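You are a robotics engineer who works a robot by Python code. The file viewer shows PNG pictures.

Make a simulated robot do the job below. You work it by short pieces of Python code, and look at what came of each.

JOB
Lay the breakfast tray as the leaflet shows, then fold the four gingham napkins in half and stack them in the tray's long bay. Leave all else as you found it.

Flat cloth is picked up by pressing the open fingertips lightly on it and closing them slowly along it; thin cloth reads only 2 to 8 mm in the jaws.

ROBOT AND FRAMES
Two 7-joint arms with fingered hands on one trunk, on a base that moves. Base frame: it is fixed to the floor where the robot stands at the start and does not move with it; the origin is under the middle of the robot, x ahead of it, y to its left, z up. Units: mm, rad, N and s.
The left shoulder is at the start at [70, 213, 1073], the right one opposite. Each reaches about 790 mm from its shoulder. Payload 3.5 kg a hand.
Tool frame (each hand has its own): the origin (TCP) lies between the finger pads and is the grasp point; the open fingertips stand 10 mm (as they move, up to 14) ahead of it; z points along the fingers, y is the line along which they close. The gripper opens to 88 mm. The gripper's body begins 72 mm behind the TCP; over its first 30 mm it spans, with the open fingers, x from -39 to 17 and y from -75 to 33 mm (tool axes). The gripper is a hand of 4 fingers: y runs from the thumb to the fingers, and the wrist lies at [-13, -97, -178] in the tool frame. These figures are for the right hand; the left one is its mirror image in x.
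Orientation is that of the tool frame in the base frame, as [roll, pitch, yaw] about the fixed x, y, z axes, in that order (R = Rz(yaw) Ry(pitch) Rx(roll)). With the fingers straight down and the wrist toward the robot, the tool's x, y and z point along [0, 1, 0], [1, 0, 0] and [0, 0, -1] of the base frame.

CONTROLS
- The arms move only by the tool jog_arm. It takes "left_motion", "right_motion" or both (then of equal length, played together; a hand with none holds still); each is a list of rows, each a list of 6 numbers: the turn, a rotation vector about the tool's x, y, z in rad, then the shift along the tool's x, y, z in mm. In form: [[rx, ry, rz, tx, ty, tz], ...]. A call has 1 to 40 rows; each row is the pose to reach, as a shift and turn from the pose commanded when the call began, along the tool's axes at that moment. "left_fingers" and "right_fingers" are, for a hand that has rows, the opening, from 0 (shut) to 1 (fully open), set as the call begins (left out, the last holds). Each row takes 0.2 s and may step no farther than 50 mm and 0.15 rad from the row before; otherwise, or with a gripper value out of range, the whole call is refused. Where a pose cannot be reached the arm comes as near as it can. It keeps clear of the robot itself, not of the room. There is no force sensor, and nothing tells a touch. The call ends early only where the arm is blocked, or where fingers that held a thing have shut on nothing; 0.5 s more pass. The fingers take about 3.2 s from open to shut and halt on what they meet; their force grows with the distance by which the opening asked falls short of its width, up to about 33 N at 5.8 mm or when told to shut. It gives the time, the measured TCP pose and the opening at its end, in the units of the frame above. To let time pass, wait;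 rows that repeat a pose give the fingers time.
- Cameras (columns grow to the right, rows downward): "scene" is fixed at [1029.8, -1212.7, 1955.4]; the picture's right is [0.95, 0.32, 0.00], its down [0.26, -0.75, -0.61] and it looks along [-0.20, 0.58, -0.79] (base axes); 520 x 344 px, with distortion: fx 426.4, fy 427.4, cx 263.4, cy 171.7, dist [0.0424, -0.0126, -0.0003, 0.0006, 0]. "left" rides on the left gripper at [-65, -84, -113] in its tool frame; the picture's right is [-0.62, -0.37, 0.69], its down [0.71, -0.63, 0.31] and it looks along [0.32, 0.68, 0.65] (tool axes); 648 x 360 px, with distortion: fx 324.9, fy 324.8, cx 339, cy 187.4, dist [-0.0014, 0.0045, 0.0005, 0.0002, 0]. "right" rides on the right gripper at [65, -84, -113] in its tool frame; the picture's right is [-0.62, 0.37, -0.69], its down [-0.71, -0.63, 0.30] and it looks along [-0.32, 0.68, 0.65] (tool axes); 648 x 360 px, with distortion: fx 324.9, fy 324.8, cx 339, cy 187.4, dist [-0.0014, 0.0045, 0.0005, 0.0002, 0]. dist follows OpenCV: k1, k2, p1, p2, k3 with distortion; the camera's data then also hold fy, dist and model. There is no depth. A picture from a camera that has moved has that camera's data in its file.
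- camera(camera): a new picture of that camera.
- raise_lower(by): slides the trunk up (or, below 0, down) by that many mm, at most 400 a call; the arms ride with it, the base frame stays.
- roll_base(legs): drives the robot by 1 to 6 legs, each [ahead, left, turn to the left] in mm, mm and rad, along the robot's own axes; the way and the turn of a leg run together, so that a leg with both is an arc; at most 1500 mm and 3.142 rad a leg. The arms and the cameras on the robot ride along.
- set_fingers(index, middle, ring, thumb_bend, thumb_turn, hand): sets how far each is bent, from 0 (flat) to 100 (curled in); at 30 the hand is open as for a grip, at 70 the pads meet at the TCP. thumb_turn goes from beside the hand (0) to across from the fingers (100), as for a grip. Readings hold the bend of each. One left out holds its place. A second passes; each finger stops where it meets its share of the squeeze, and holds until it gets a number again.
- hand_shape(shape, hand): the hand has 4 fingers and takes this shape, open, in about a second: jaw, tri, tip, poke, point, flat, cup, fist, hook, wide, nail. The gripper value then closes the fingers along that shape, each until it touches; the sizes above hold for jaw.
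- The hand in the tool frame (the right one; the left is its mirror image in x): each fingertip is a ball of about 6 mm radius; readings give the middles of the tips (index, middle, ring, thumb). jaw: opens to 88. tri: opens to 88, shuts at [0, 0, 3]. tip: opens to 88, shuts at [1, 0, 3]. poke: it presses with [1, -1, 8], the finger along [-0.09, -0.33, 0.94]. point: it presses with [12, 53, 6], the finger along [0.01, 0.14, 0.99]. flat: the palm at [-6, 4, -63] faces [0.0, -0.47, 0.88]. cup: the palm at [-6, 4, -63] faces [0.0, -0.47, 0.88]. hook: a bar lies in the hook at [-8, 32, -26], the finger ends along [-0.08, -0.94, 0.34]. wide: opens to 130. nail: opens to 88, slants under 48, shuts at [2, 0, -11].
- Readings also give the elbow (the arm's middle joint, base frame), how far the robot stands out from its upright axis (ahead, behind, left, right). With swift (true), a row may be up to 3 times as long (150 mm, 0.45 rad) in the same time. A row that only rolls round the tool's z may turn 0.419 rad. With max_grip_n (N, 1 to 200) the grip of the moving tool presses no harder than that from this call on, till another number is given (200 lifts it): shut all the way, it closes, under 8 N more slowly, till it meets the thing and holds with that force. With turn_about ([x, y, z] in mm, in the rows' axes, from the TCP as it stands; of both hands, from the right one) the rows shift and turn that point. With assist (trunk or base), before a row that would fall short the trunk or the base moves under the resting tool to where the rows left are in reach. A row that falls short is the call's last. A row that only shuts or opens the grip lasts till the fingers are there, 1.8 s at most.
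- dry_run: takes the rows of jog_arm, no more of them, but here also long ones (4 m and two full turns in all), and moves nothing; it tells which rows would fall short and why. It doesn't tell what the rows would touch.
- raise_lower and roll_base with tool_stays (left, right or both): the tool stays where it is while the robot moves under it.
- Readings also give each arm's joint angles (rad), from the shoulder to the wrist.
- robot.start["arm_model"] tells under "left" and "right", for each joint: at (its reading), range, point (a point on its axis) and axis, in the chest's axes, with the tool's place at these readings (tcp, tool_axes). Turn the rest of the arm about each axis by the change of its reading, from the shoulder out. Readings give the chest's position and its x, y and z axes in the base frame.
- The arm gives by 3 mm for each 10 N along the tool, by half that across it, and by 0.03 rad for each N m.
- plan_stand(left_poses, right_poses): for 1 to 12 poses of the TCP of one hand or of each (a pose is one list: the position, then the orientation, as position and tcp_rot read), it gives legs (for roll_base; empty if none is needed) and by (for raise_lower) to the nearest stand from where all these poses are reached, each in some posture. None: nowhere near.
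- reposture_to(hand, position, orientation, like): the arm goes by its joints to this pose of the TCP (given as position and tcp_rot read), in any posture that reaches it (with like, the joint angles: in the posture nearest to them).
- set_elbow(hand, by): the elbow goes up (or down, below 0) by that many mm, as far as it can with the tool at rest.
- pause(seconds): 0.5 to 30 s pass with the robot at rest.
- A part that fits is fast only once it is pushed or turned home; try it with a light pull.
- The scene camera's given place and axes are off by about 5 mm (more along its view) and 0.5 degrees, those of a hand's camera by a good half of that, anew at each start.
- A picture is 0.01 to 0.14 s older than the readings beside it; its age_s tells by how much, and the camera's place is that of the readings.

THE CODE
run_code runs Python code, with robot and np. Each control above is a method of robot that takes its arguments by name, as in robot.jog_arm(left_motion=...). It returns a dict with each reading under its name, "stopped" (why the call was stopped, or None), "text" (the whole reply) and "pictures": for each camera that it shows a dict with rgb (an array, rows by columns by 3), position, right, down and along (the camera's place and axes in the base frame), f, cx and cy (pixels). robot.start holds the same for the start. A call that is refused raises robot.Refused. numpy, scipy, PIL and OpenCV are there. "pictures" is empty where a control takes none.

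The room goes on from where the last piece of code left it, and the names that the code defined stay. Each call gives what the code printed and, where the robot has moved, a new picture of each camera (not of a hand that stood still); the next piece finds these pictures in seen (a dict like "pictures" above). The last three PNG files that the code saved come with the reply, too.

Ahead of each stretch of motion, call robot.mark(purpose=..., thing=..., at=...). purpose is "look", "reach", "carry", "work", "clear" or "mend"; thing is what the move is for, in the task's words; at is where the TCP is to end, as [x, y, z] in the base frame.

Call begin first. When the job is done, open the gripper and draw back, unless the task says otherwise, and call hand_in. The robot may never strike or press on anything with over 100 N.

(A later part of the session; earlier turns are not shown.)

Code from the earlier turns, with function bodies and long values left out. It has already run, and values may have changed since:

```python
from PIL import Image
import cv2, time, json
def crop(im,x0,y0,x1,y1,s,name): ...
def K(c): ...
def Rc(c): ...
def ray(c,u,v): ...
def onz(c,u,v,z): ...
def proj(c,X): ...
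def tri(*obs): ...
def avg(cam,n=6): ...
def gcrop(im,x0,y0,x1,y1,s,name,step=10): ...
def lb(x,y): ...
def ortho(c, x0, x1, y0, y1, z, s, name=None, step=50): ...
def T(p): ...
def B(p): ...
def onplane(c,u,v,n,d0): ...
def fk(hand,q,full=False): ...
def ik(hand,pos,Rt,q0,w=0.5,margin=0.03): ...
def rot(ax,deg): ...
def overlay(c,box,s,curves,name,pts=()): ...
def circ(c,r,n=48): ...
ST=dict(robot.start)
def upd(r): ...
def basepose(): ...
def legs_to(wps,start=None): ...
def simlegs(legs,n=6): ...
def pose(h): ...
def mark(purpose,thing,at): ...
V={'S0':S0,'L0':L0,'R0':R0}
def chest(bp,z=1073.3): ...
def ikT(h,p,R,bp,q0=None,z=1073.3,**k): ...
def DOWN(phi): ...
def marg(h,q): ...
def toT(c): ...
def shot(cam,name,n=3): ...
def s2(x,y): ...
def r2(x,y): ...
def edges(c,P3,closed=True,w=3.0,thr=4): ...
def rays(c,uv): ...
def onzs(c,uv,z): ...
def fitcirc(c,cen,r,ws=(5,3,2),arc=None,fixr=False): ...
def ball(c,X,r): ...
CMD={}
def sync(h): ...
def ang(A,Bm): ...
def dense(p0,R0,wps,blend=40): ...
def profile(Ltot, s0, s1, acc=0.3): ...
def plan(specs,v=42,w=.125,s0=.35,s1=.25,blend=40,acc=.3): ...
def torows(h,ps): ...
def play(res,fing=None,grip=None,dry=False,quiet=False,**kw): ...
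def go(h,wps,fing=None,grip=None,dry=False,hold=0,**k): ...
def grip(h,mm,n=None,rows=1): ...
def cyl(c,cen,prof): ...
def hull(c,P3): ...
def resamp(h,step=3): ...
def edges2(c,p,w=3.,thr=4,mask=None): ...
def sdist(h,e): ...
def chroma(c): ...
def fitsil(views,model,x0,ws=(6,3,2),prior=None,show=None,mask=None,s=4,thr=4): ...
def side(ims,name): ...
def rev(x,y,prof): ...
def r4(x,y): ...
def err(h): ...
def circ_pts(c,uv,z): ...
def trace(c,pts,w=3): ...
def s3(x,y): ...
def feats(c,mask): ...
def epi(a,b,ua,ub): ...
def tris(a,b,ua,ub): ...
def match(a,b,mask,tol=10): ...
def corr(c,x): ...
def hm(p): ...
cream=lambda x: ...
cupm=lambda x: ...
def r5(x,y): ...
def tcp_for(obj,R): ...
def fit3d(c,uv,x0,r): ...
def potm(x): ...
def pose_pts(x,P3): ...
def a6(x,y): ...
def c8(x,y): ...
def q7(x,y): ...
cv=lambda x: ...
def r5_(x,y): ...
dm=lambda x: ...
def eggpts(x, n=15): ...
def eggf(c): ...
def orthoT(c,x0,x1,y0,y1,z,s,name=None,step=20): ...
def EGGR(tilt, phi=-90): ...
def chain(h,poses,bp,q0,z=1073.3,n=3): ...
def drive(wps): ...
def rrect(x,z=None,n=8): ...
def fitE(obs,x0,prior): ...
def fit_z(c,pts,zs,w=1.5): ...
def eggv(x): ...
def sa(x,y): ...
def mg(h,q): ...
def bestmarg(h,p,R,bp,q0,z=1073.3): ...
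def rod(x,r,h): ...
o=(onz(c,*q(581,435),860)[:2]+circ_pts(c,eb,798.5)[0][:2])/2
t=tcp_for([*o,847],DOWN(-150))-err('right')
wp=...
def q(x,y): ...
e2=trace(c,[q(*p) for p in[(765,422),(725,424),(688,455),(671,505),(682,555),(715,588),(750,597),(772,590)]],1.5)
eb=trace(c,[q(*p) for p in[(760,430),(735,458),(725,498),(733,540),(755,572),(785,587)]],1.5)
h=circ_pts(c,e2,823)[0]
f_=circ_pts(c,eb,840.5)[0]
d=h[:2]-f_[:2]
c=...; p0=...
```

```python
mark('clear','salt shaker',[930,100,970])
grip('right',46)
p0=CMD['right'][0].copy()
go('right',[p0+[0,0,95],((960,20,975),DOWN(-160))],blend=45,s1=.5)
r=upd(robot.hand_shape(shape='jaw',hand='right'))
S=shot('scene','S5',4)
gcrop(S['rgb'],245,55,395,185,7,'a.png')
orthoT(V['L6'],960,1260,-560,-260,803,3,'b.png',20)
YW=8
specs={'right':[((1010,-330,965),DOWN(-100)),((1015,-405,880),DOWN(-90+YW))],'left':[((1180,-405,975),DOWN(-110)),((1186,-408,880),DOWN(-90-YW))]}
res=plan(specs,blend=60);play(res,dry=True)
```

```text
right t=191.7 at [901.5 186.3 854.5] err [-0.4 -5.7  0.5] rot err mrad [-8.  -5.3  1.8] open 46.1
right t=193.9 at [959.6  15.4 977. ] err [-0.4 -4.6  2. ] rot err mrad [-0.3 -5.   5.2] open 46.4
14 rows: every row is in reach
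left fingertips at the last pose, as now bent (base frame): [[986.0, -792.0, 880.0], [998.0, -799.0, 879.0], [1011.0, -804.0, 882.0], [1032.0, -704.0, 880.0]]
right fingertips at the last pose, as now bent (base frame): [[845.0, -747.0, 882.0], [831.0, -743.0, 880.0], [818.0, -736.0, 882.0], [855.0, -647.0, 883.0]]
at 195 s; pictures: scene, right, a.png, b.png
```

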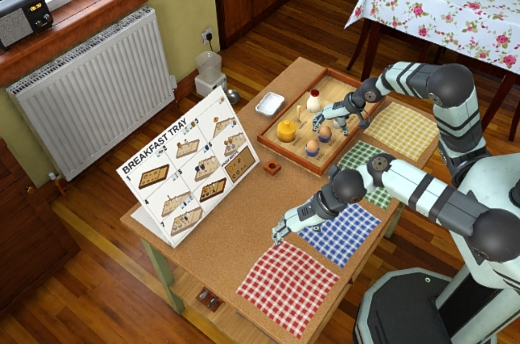

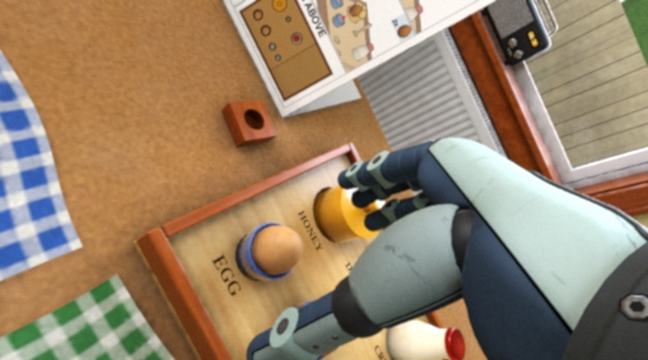

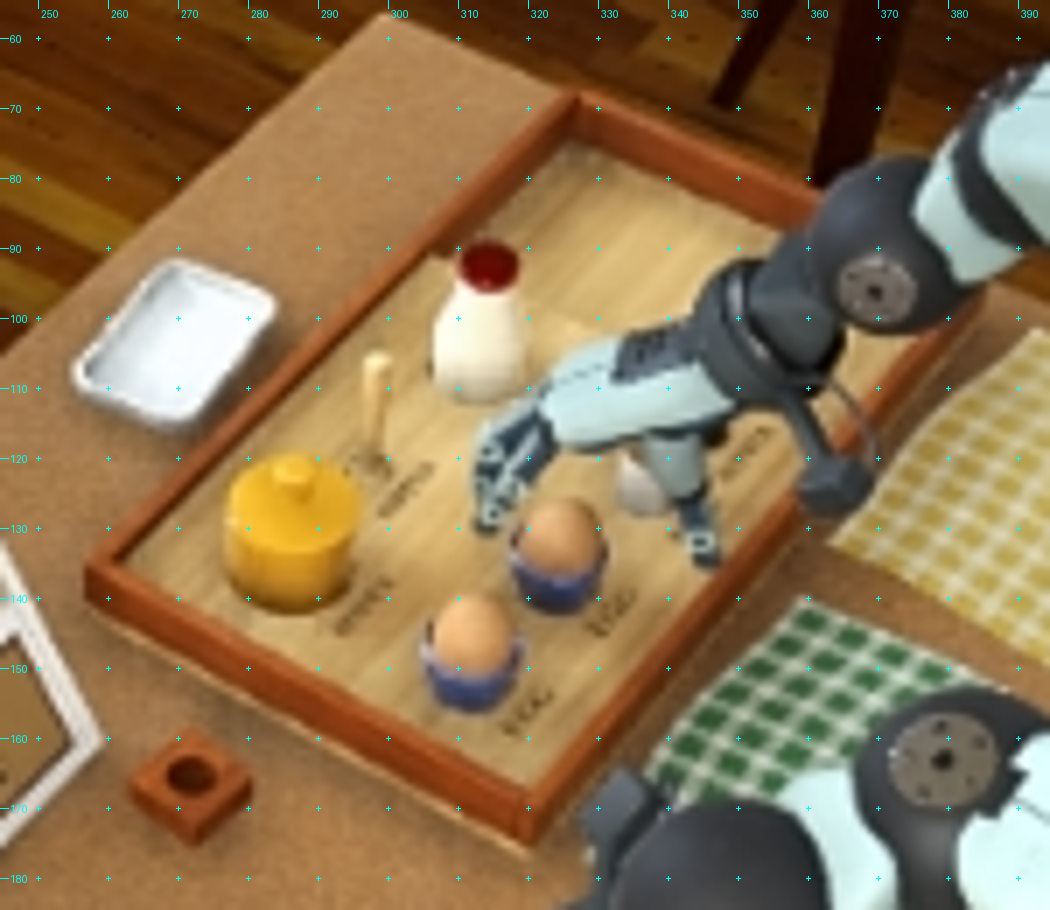

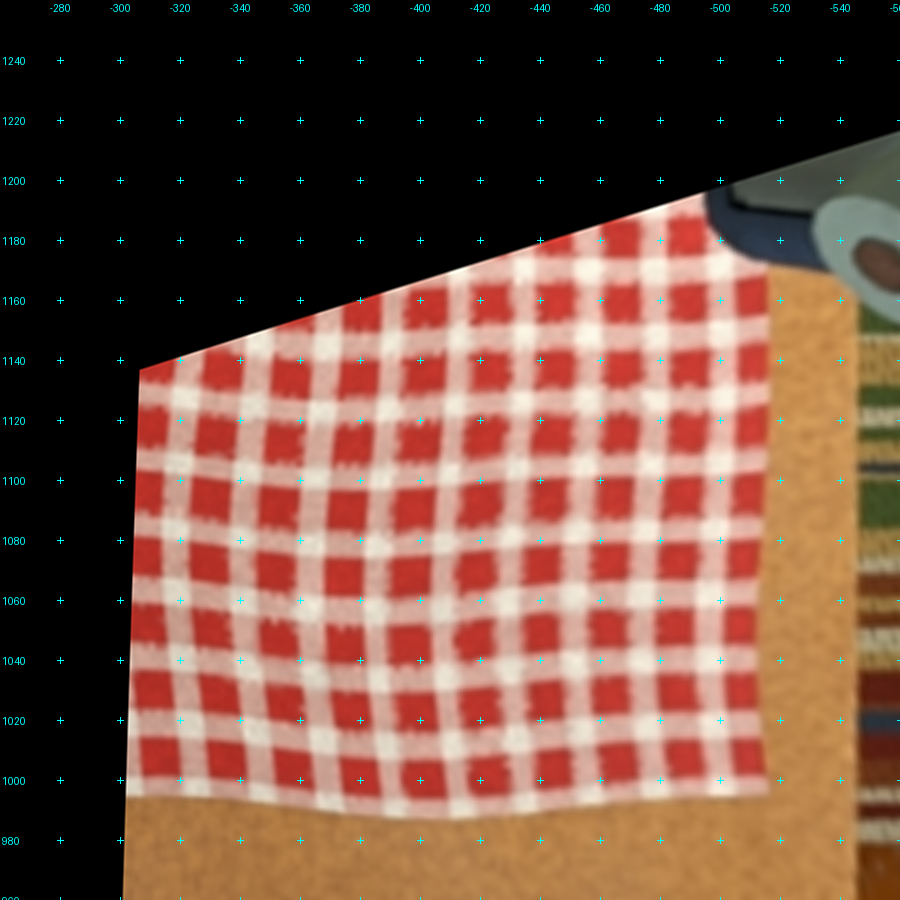

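```python
def camsep(res):
    return min(np.linalg.norm((pr+Rr@[65,-84,-113])-(pl+Rl@[-65,-84,-113])) for (pr,Rr),(pl,Rl) in zip(res['right'],res['left']))
mark('reach','red napkin',[1018,-409,808])
specs={'right':[((1005,-340,955),DOWN(-90)),((1016,-404,858),DOWN(-90+YW))],'left':[((1186,-405,965),DOWN(-102)),((1186,-407,862),DOWN(-90-YW))]}
res=plan(specs,blend=60);print(camsep(res))
play(res,fing=38)
print(ST['right_fingertips'],ST['left_fingertips'],ST['left_joint angles'],ST['right_joint angles'])
cr=shot('right','R59');cl=shot('left','L7');S=shot('scene','S6',3)
orthoT(cr,960,1260,-560,-260,798,3,'a.png',20);orthoT(cl,960,1260,-560,-260,803,3,'b.png',20)
side([Image.open('a.png'),Image.open('b.png')],'c.png')
gcrop(S['rgb'],200,150,400,344,5,'d.png',20)
```

```text
64.839303782625
right t=198.7 at [1018.6 -408.9  862.1] err [ 2.6 -4.9  4.1] rot err mrad [-2.9 -5.5  3.8] open 38.2
left t=198.7 at [1188.4 -409.9  862.4] err [ 2.4 -2.9  0.4] rot err mrad [-6.8 -8.2  7. ] open 38.4
[[4.8, 25.2, 3.8], [-9.3, 25.1, 3.1], [-23.3, 25.1, 1.0], [0.7, -25.6, 3.2]] [[-5.0, 25.0, 2.5], [9.8, 25.7, 2.1], [23.2, 25.9, 0.0], [-0.6, -25.4, 1.6]] [2.203, -0.222, 0.834, 1.621, 1.176, -0.134, 0.75] [2.047, -0.155, -0.318, 1.121, -0.853, -0.265, -0.305]
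at 199 s; pictures: scene, right, left, b.png, c.png, d.png
```

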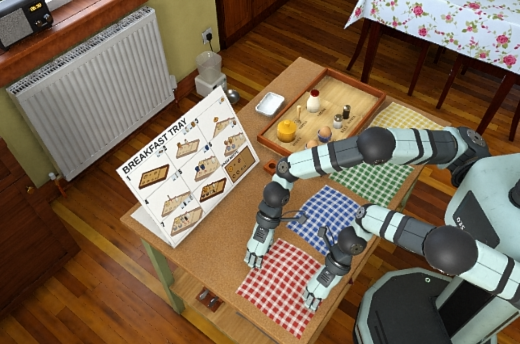

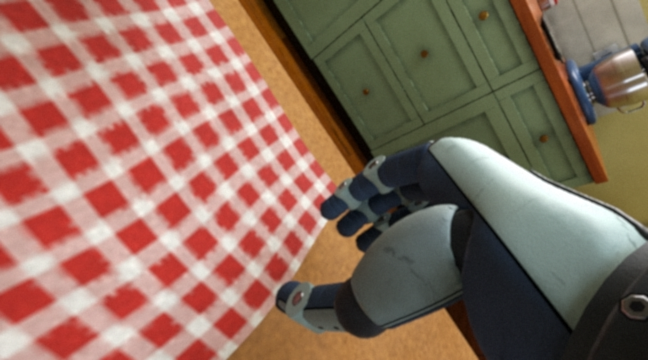

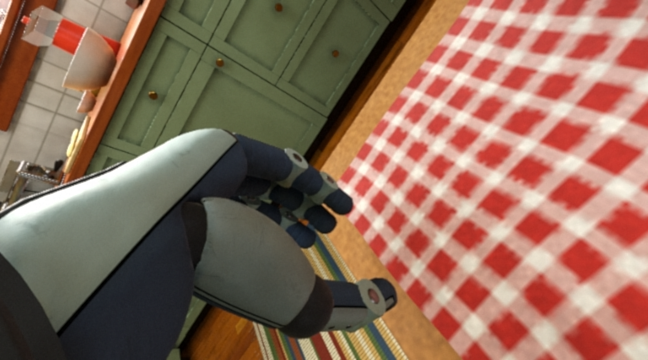

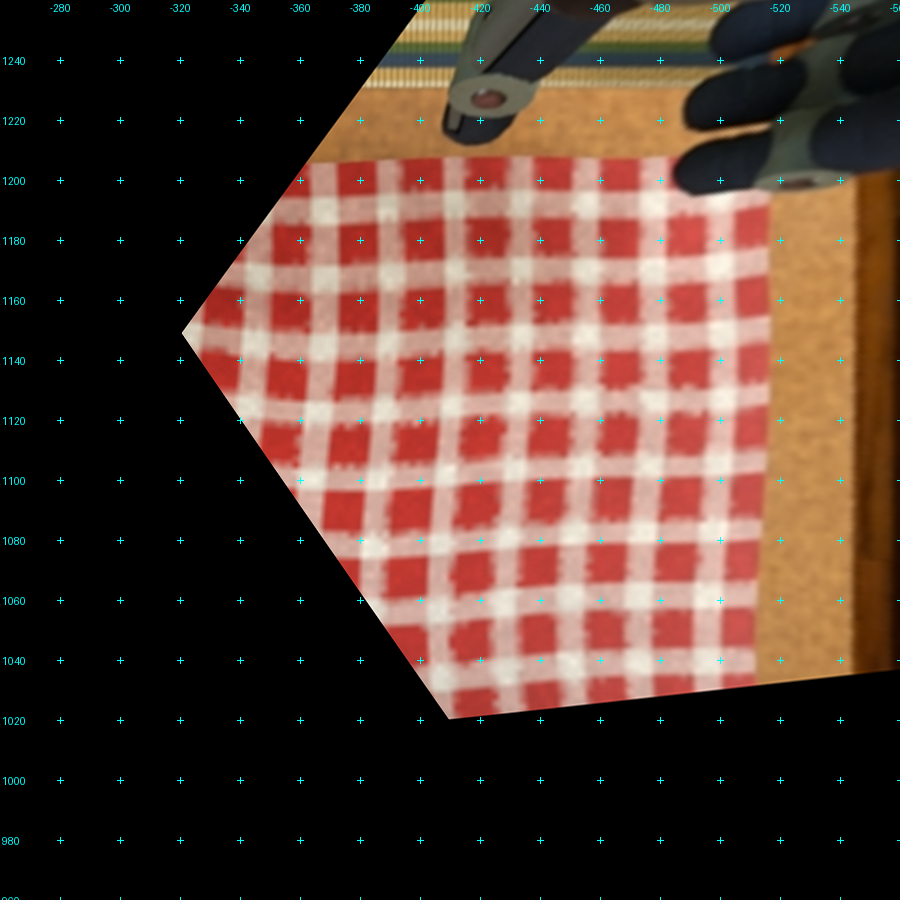

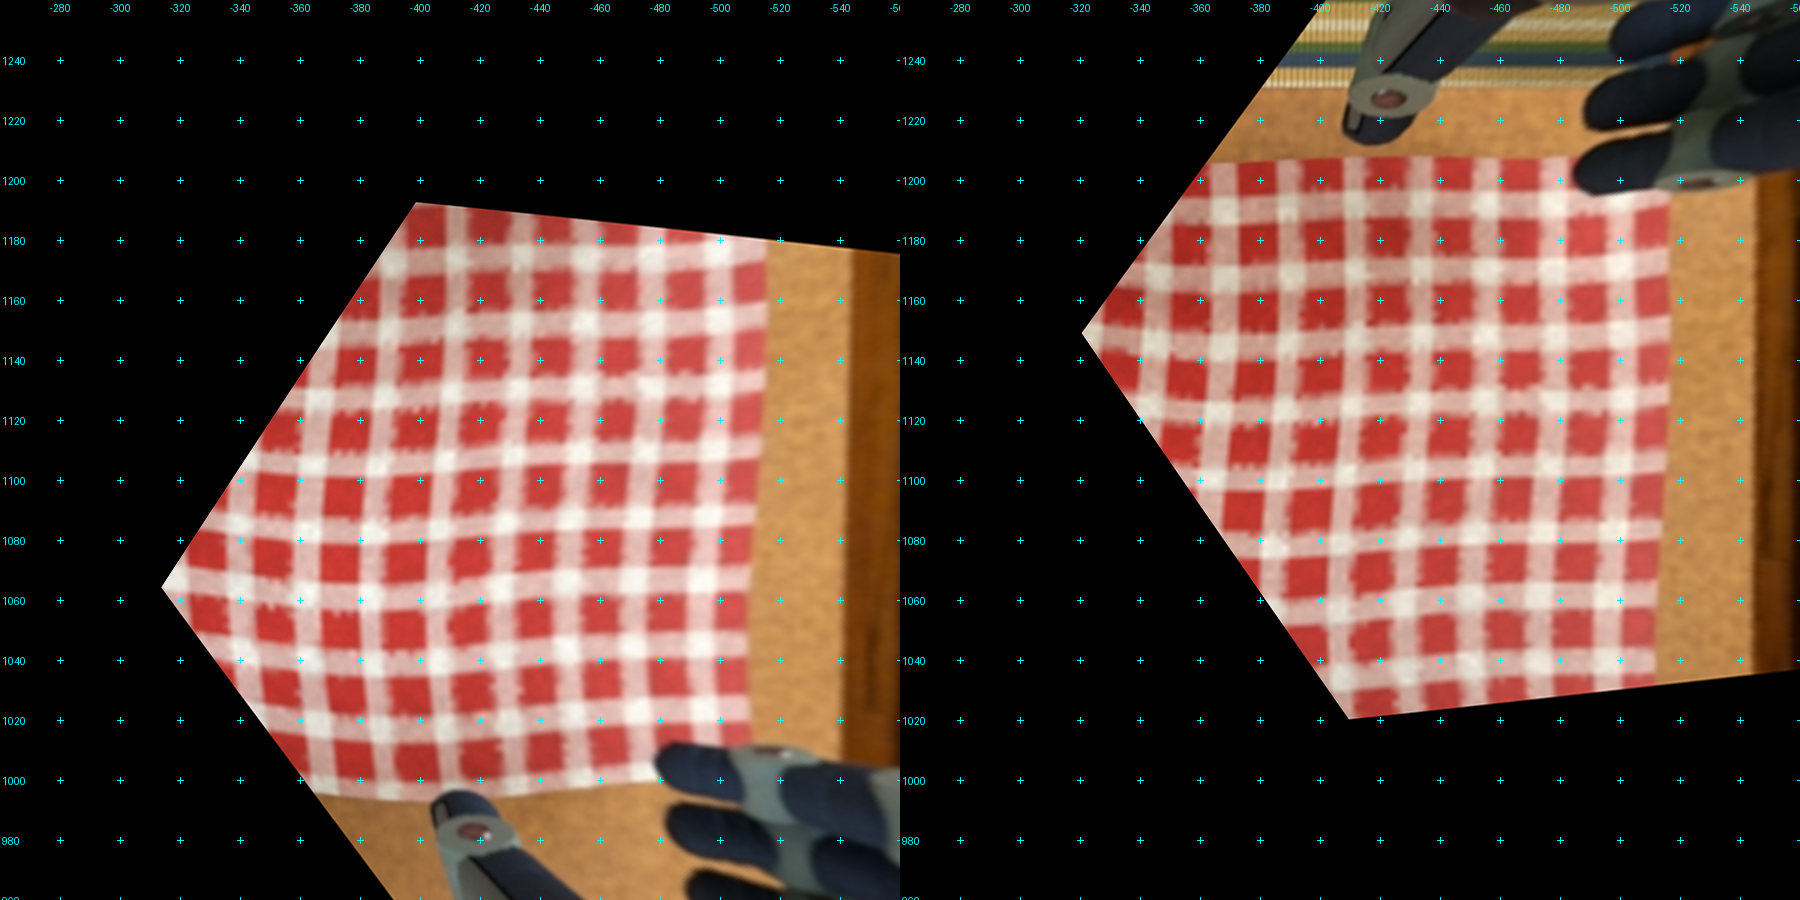

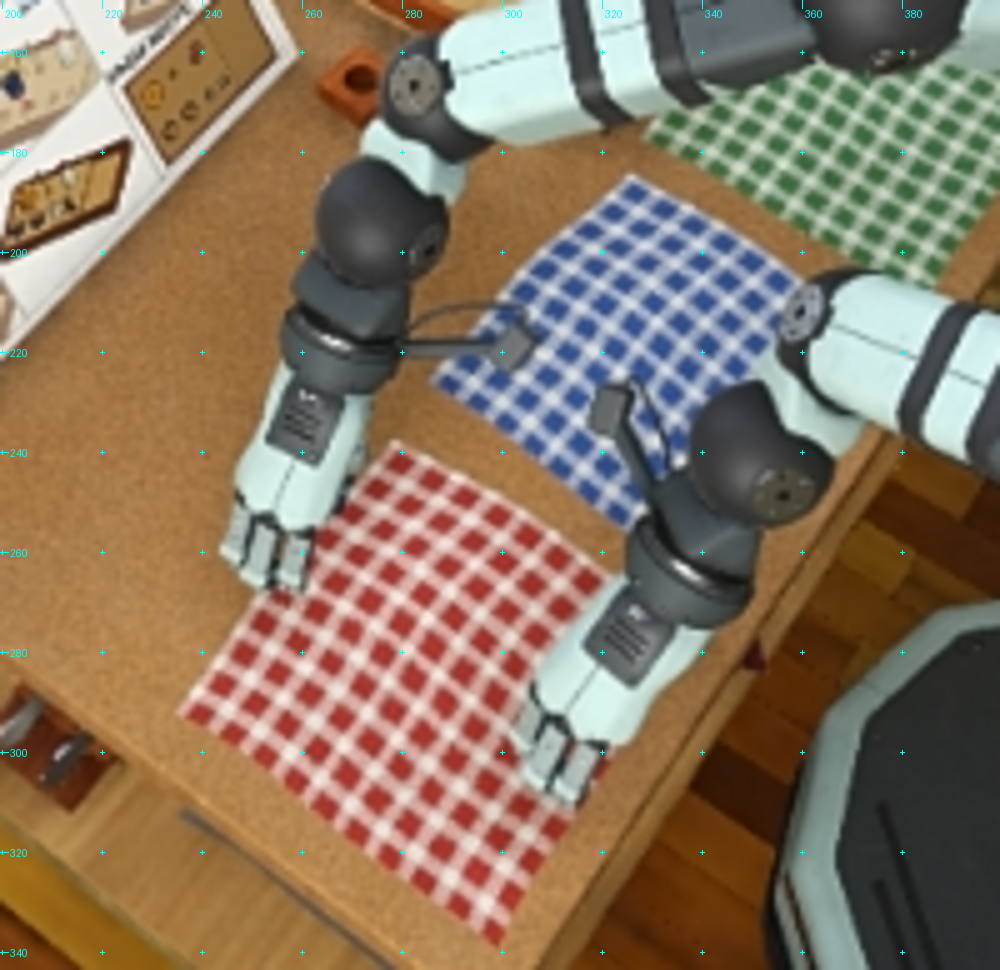

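```python
def go2(wr,wl,fing=None,grip=None,dry=False,hold=0,**k):
    res=plan({'right':wr,'left':wl},**k)
    for h in res:res[h]+=[res[h][-1]]*hold
    if camsep(res)<42: raise Exception('cameras too near %.0f'%camsep(res))
    return play(res,fing,grip,dry)
YW=5
RR,RL=DOWN(-90+YW),DOWN(-90-YW)
tr=np.array([1018,-408,811])-err('right');tl=np.array([1185,-411,814])-err('left')
go2([(tr+[0,0,15],RR),tr],[(tl+[0,0,15],RL),tl],v=18,s1=.2,blend=8)
cr=shot('right','R60',2);cl=shot('left','L8',2)
def tipsimg(c,h,box,s=4):
    p,R=c['tool'];return overlay(c,box,s,[ball(c,p+R@np.array(t),6) for t in ST[h+'_fingertips']],None)
side([tipsimg(cr,'right',(220,160,420,360)),tipsimg(cl,'left',(260,160,460,360))],'a.png')
```

```text
right t=201.0 at [1017.6 -407.8  811. ] err [ 2.2 -4.7  4.1] rot err mrad [-6.2 -4.6  7.2] open 38.2
left t=201.0 at [1185.8 -411.5  815.4] err [ 3.2 -3.4  1.8] rot err mrad [ -5.5 -10.6   8.7] open 38.4
at 201 s; pictures: scene, right, left, a.png
```

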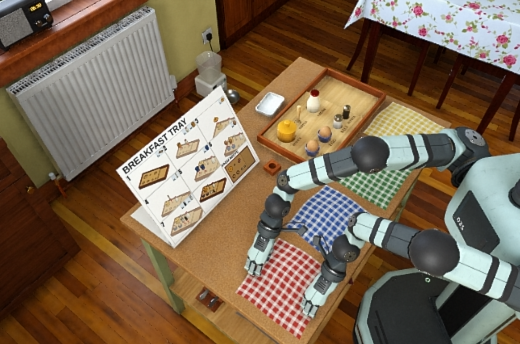

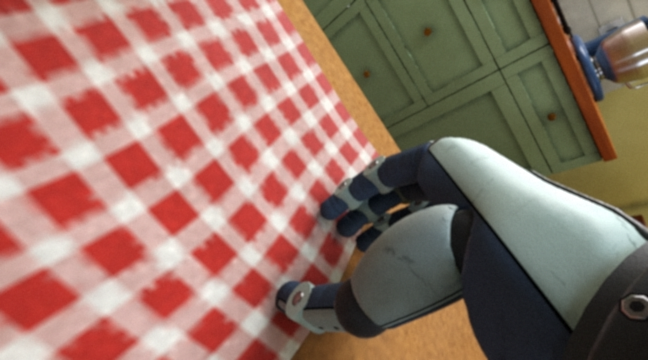

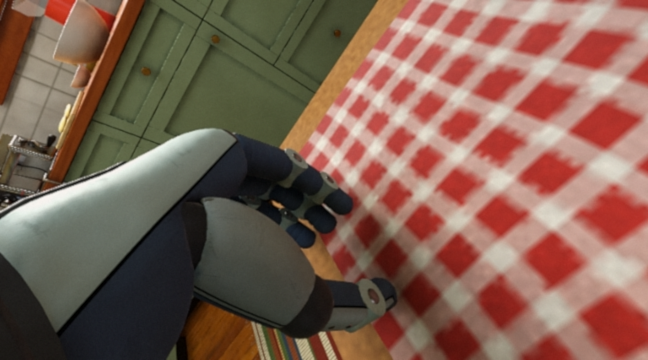

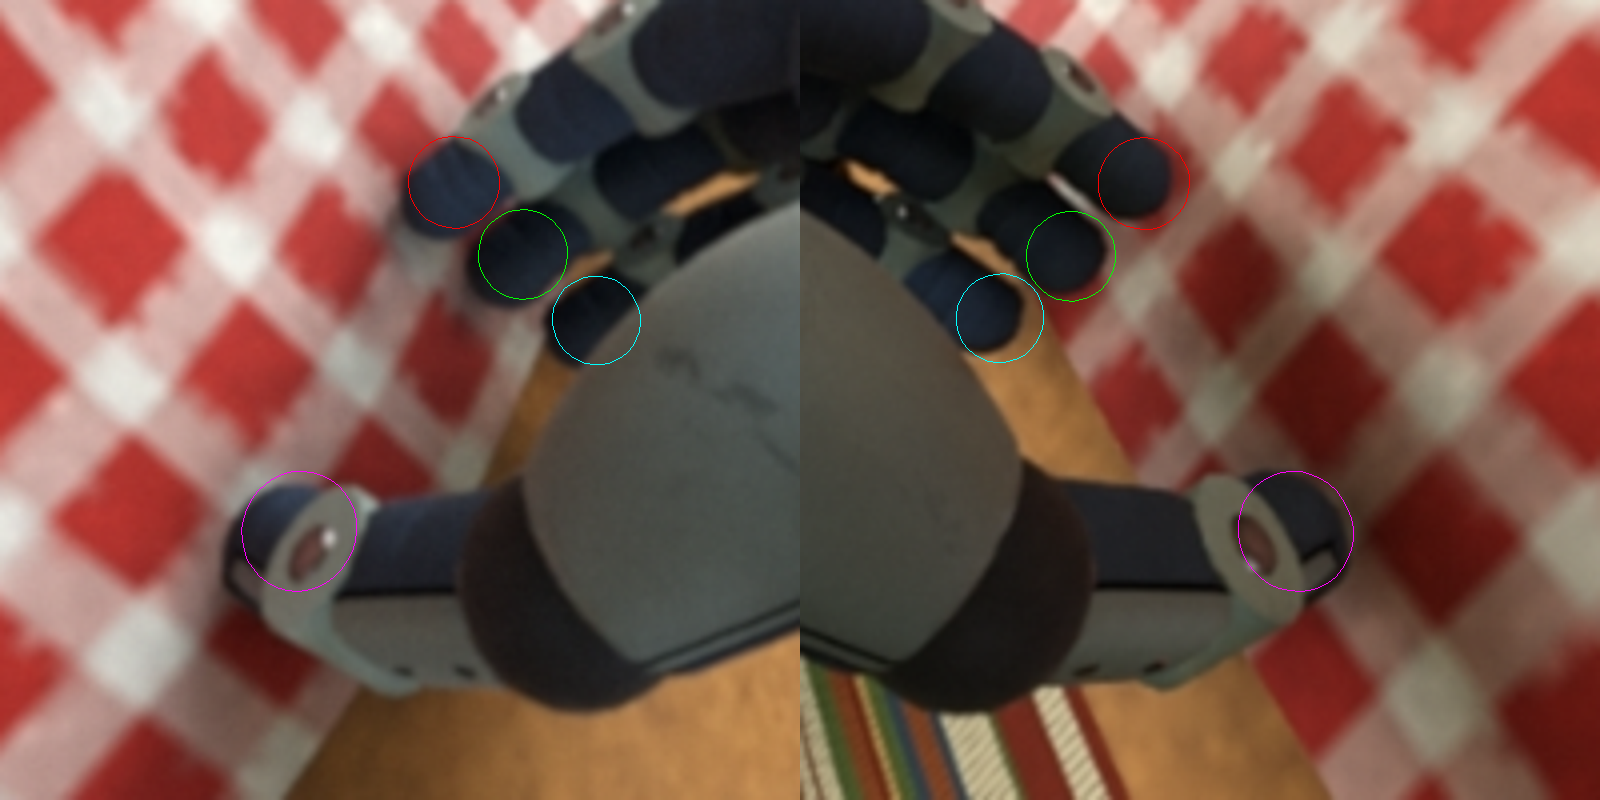

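```python
def planez(c1,c2,box,zs):
    out=[]
    for z in zs:
        a=ortho(c1,*box,z,2).astype(np.float32);b=ortho(c2,*box,z,2).astype(np.float32)
        f=lambda im:(im[...,1]/(im.sum(2)+1)).astype(np.float32)
        A,Bm=f(a),f(b);A=(A-A.mean())/A.std();Bm=(Bm-Bm.mean())/Bm.std()
        W=np.eye(2,3,dtype=np.float32)
        try: cc,W=cv2.findTransformECC(A,Bm,W,cv2.MOTION_AFFINE,(3,50,1e-5),None,3)
        except Exception as ex: continue
        ctr=np.array([A.shape[1]/2,A.shape[0]/2,1]);out.append([z,cc*100,(np.sqrt(np.linalg.det(W[:,:2]))-1)*100,*((W@ctr-ctr[:2])/2)])
    return np.array(out)
print(planez(V['R59'],V['R60'],(1030,1100,-460,-370),(795,798,801,804)))
print(planez(V['L7'],V['L8'],(1100,1170,-460,-375),(798,801,804,807)))
```

```text
[[795.   99.7   0.6   0.5   0.6]
 [798.   99.7  -0.1  -0.1   0.4]
 [801.   99.7  -0.8  -0.8   0.3]
 [804.   99.6  -1.5  -1.5   0.2]]
[[798.   99.8   1.4   0.8  -0.4]
 [801.   99.8   0.8   0.3  -0.2]
 [804.   99.8   0.2  -0.2  -0. ]
 [807.   99.8  -0.4  -0.7   0.1]]
at 201 s; pictures: none, as the robot has not moved
```

```python
mark('work','red napkin (pinch its middle line)',[1018,-408,807])
go2([CMD['right'][0]+[0,0,-4.4]],[CMD['left'][0]+[0,0,-6.6]],v=6)
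print(ST['right_fingertips'],ST['left_fingertips'])
```

```text
right t=202.1 at [1018.  -408.4  809.7] err [ 2.6 -5.3  7.2] rot err mrad [-10.4  -3.    7.2] open 38.2
left t=202.1 at [1186.6 -411.3  810.7] err [ 4.  -3.2  3.7] rot err mrad [-7.3 -8.4  6.7] open 38.6
[[5.7, 25.0, 2.4], [-9.3, 25.1, 3.1], [-23.3, 25.1, 1.0], [0.7, -25.6, 3.2]] [[-5.0, 25.0, 2.5], [9.8, 25.7, 2.1], [23.2, 25.9, 0.0], [-0.6, -25.4, 1.6]]
at 202 s; pictures: scene, left
```

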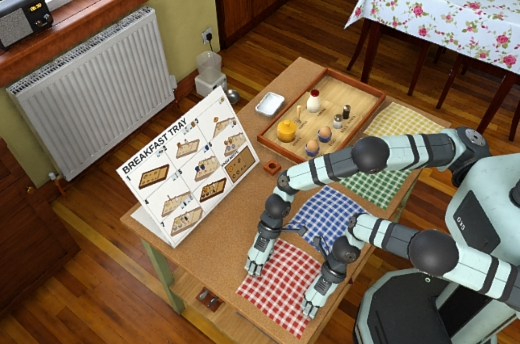

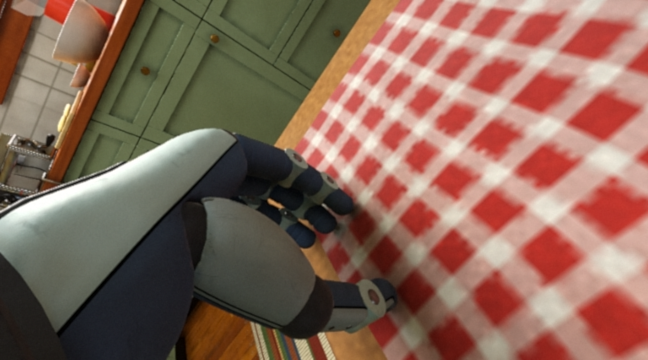

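```python
play({'right':[(CMD['right'][0]+[0,0,1],RR)]*9,'left':[CMD['left']]*9},0,20)
print(ST['right_fingertips'],ST['left_fingertips'])
cr=shot('right','R61',2);cl=shot('left','L9',2);S=shot('scene','S7',3)
side([Image.fromarray(cr['rgb'][60:360,100:440]).resize((850,750),Image.BICUBIC),Image.fromarray(cl['rgb'][60:360,240:580]).resize((850,750),Image.BICUBIC)],'a.png')
gcrop(S['rgb'],220,220,360,344,7,'d.png',20)
```

```text
STOPPED: stopped in row 1 (right hand): the held thing left the tool; the commanded pose is now the measured one
right t=205.5 at [1018.  -408.5  810.4] err [ 2.7 -5.4  6.9] rot err mrad [-8.3 -3.8  7.2] open 0.0
time: 205.5
left_position: [1008.3, -750.8, 811.7]
left_tcp_rot: [3.126, -0.005, -0.384]
left_opening: 0.0
left_shape: jaw
left_bend: [65.0, 72.0, 72.0, 33.0, 100.0]
left_fingertips: [[-4.8, 6.8, 5.2], [9.2, -3.0, 3.6], [23.2, -2.3, -0.5], [-0.6, -1.0, 3.5]]
left_joint angles: [2.068, -0.284, 0.763, 1.543, 1.164, -0.082, 0.827]
left_elbow: [1215.9, -723.2, 1189.1]
right_position: [848.1, -695.7, 810.4]
right_tcp_rot: [3.133, -0.003, -0.211]
right_opening: 0.0
right_shape: jaw
right_bend: [67.0, 72.0, 72.0, 70.0, 100.0]
right_fingertips: [[5.5, 6.2, 3.3], [-9.2, -1.8, 3.0], [-22.9, -1.3, -0.2],
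left t=205.5 at [1187.4 -412.8  811.7] err [ 4.8 -4.8  4.7] rot err mrad [-16.   -3.7   8.7] open 0.0
time: 205.5
left_position: [1008.3, -750.8, 811.7]
left_tcp_rot: [3.126, -0.005, -0.384]
left_opening: 0.0
left_shape: jaw
left_bend: [65.0, 72.0, 72.0, 33.0, 100.0]
left_fingertips: [[-4.8, 6.8, 5.2], [9.2, -3.0, 3.6], [23.2, -2.3, -0.5], [-0.6, -1.0, 3.5]]
left_joint angles: [2.068, -0.284, 0.763, 1.543, 1.164, -0.082, 0.827]
left_elbow: [1215.9, -723.2, 1189.1]
right_position: [848.1, -695.7, 810.4]
right_tcp_rot: [3.133, -0.003, -0.211]
right_opening: 0.0
right_shape: jaw
right_bend: [67.0, 72.0, 72.0, 70.0, 100.0]
right_fingertips: [[5.5, 6.2, 3.3], [-9.2, -1.8, 3.0], [-22.9, -1.3, -0.2],
[[5.5, 6.2, 3.3], [-9.2, -1.8, 3.0], [-22.9, -1.3, -0.2], [1.0, -1.9, 2.1]] [[-4.8, 6.8, 5.2], [9.2, -3.0, 3.6], [23.2, -2.3, -0.5], [-0.6, -1.0, 3.5]]
at 207 s; pictures: scene, right, left, a.png, d.png
```

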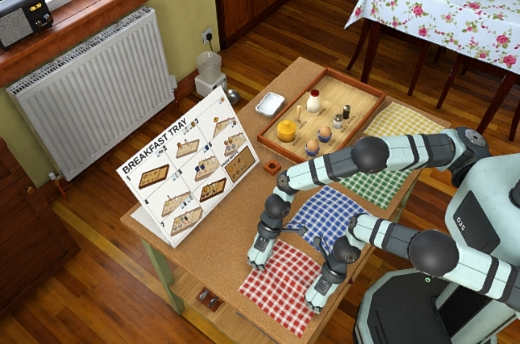

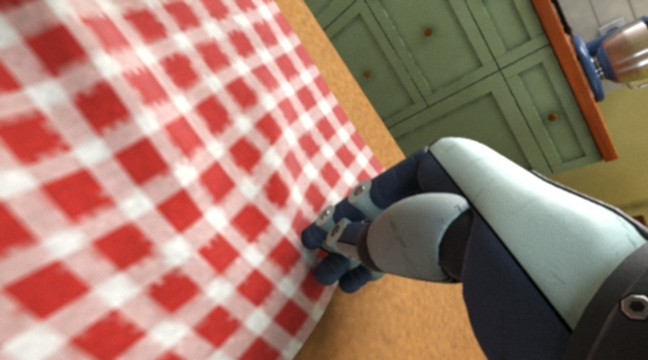

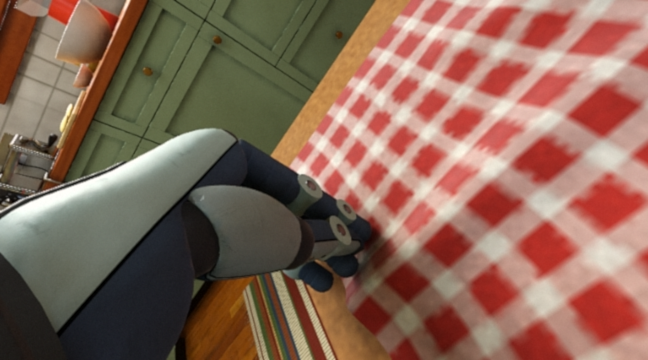

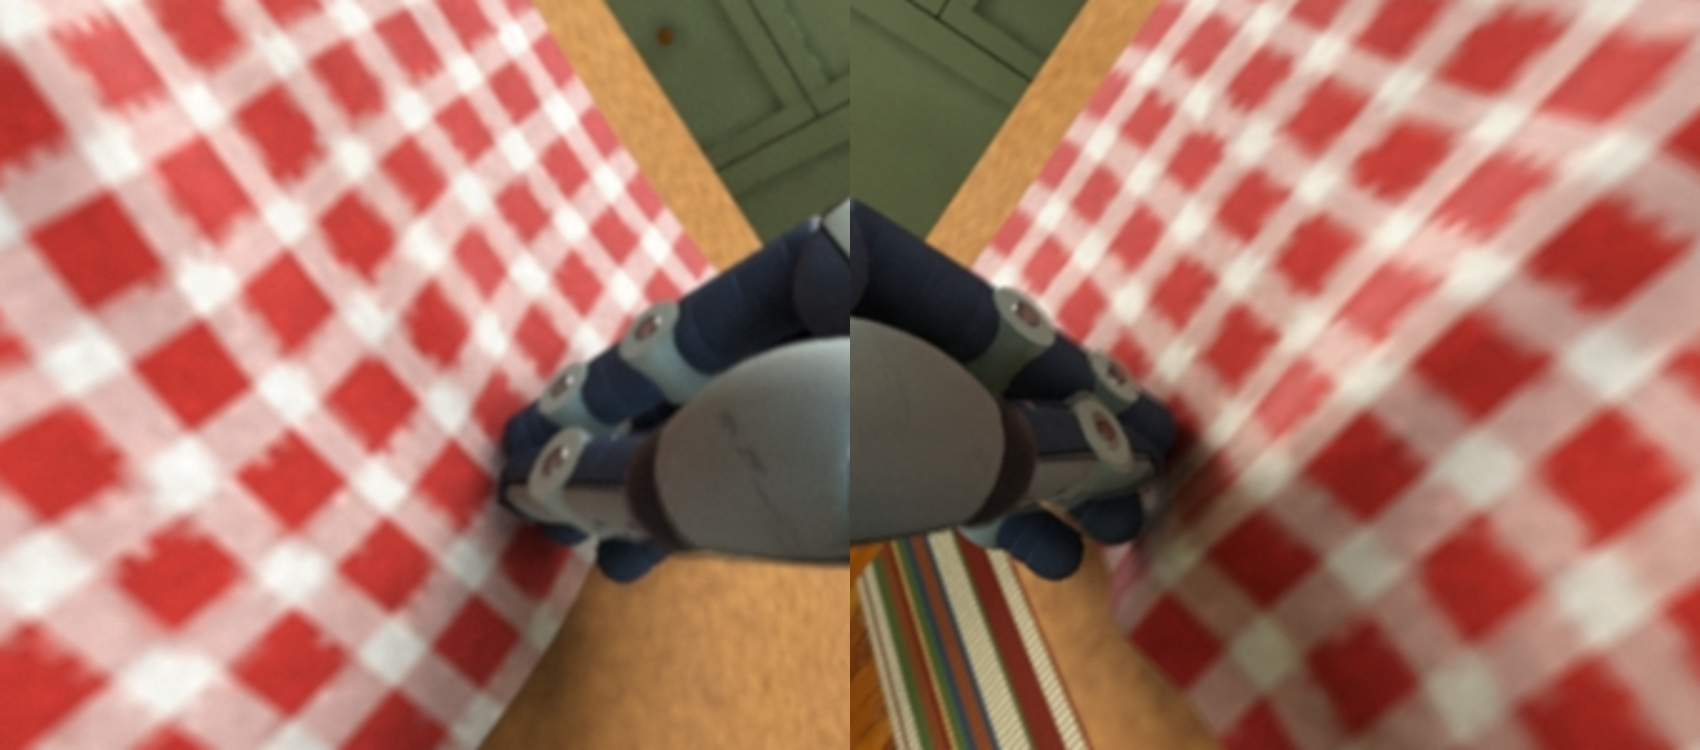

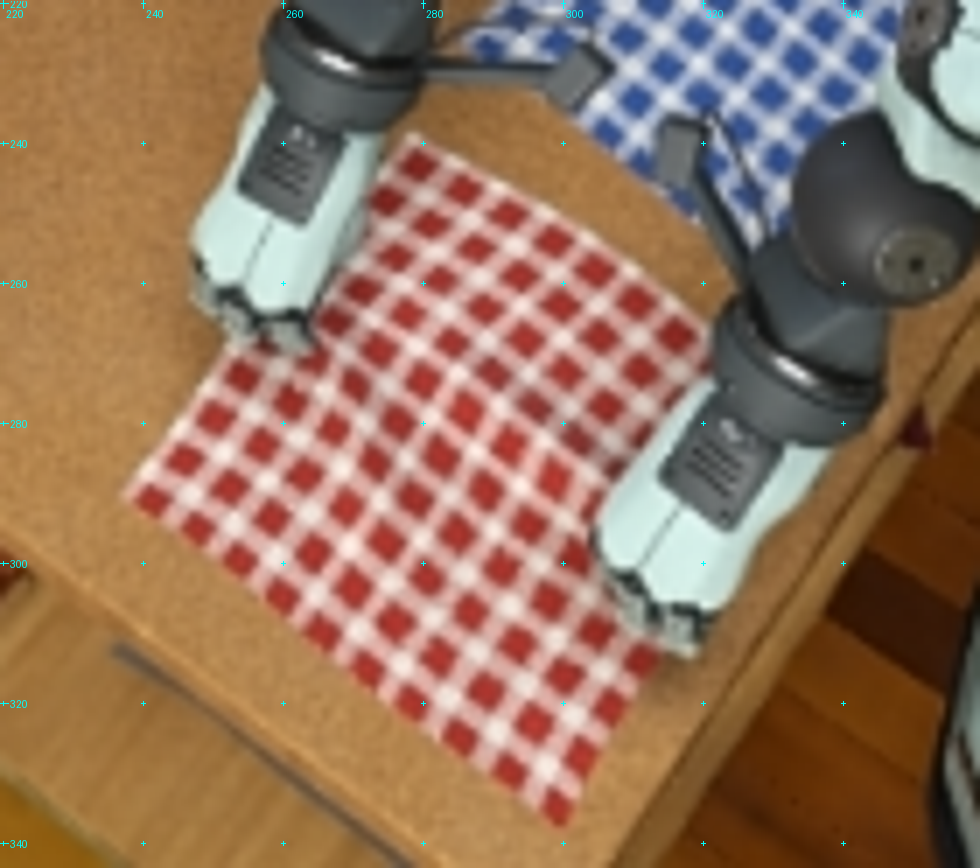

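```python
def pair(n1,n2,box,z,name,s=3):
    orthoT(V[n1],*box,z,s,'t1.png',20);orthoT(V[n2],*box,z,s,'t2.png',20);side([Image.open('t1.png'),Image.open('t2.png')],name)
pair('R60','R61',(970,1160,-540,-320),798,'a.png',3.5)
pair('L8','L9',(1040,1230,-540,-320),803.5,'b.png',3.5)
pair('S0','S7',(970,1250,-560,-270),803,'c.png',2.6)
print(ST['left_bend'],ST['right_bend'])
```

```text
[65.0, 72.0, 72.0, 33.0, 100.0] [67.0, 72.0, 72.0, 70.0, 100.0]
at 207 s; pictures: t1.png, t2.png, c.png
```

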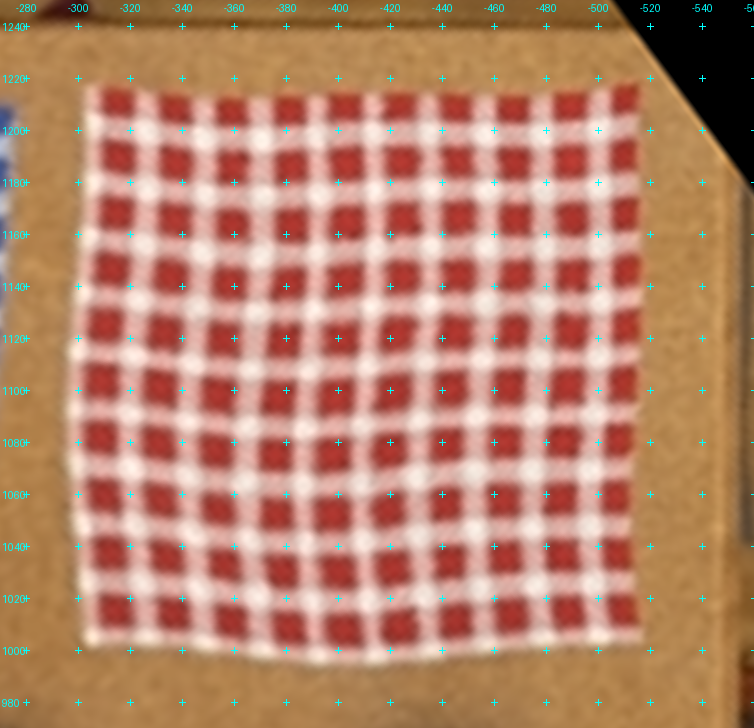

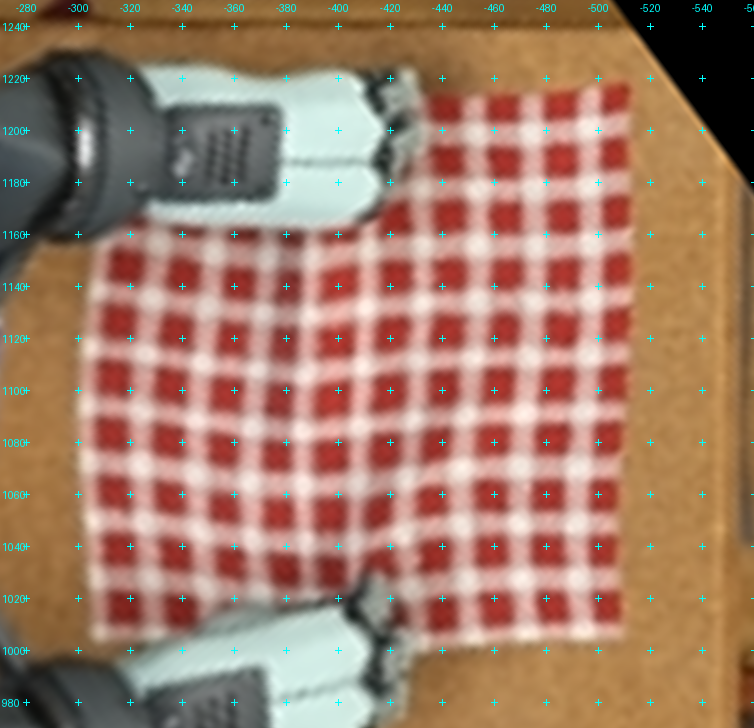

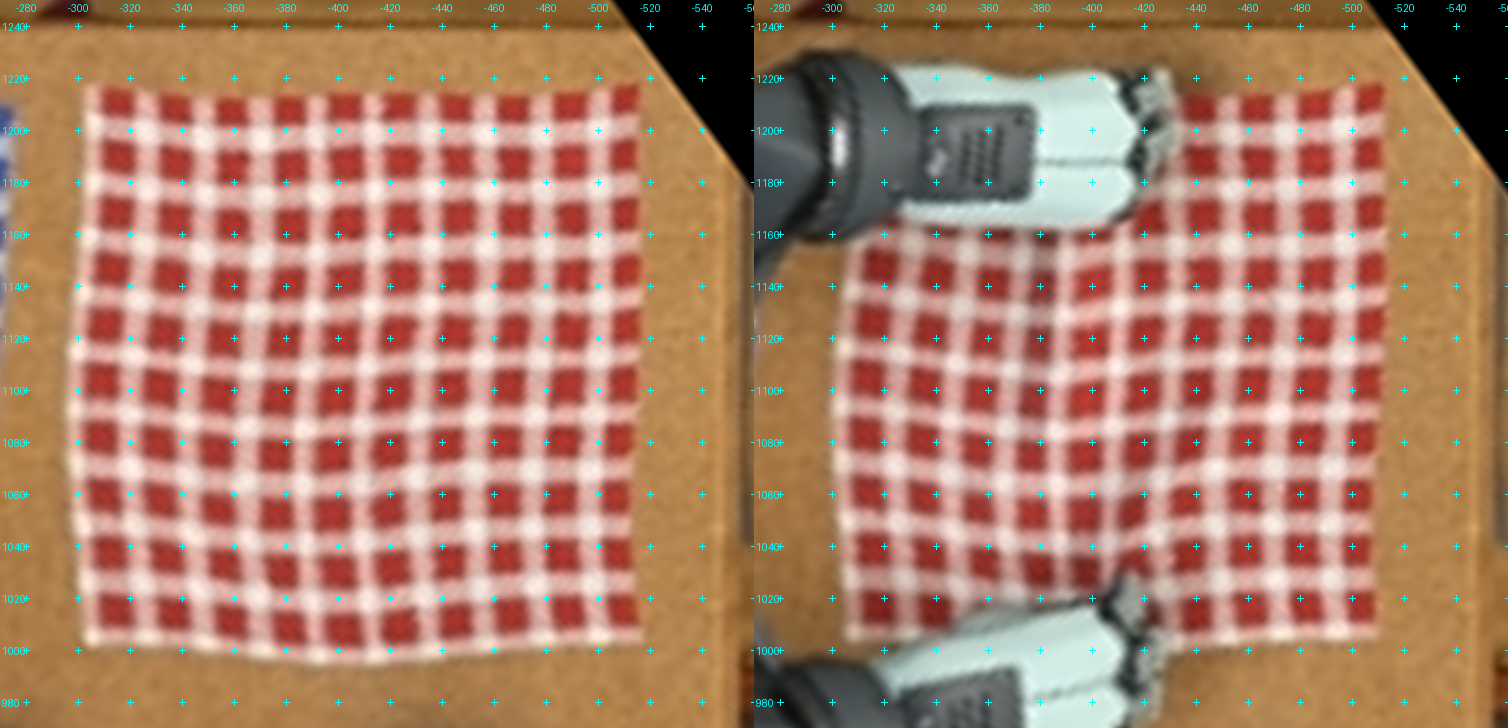

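```python
def resync(h,Rn=None):
    # after a stop the commanded pose is the measured one
    CMD[h]=pose(h)
mark('mend','red napkin (pinch again)',[1018,-408,825])
go2([(CMD['right'][0]+[0,0,14],RR)],[(CMD['left'][0]+[0,0,14],RL)],v=10)
print(ST['right_fingertips'],ST['left_fingertips'],ST['left_bend'],ST['right_bend'])
def look2(nr,nl,ns=None,sbox=(220,220,360,344)):
    cr=shot('right',nr,2);cl=shot('left',nl,2)
    side([Image.fromarray(cr['rgb'][60:360,100:440]).resize((850,750),Image.BICUBIC),Image.fromarray(cl['rgb'][60:360,240:580]).resize((850,750),Image.BICUBIC)],'a.png')
    if ns: S=shot('scene',ns,3);gcrop(S['rgb'],*sbox,max(1,1000//(sbox[2]-sbox[0])),'d.png',20)
look2('R62','L10','S8')
```

```text
right t=208.5 at [1017.2 -408.1  823.4] err [-0.8  0.4 -1. ] rot err mrad [ 1.6  0.1 -1.8] open 0.0
left t=208.5 at [1186.5 -412.   823.9] err [-0.9  0.9 -1.8] rot err mrad [ 3.8  2.7 -1.3] open 0.0
[[7.2, 4.5, 3.6], [-9.5, -6.2, -2.7], [-23.1, 2.1, 0.0], [-1.3, 5.0, -1.3]] [[-5.3, 5.1, 3.6], [8.7, -2.1, 2.3], [23.2, 1.9, -0.2], [-0.4, -2.2, 1.6]] [66.0, 72.0, 71.0, 70.0, 100.0] [68.0, 75.0, 71.0, 77.0, 100.0]
at 209 s; pictures: scene, right, left, a.png, d.png
```

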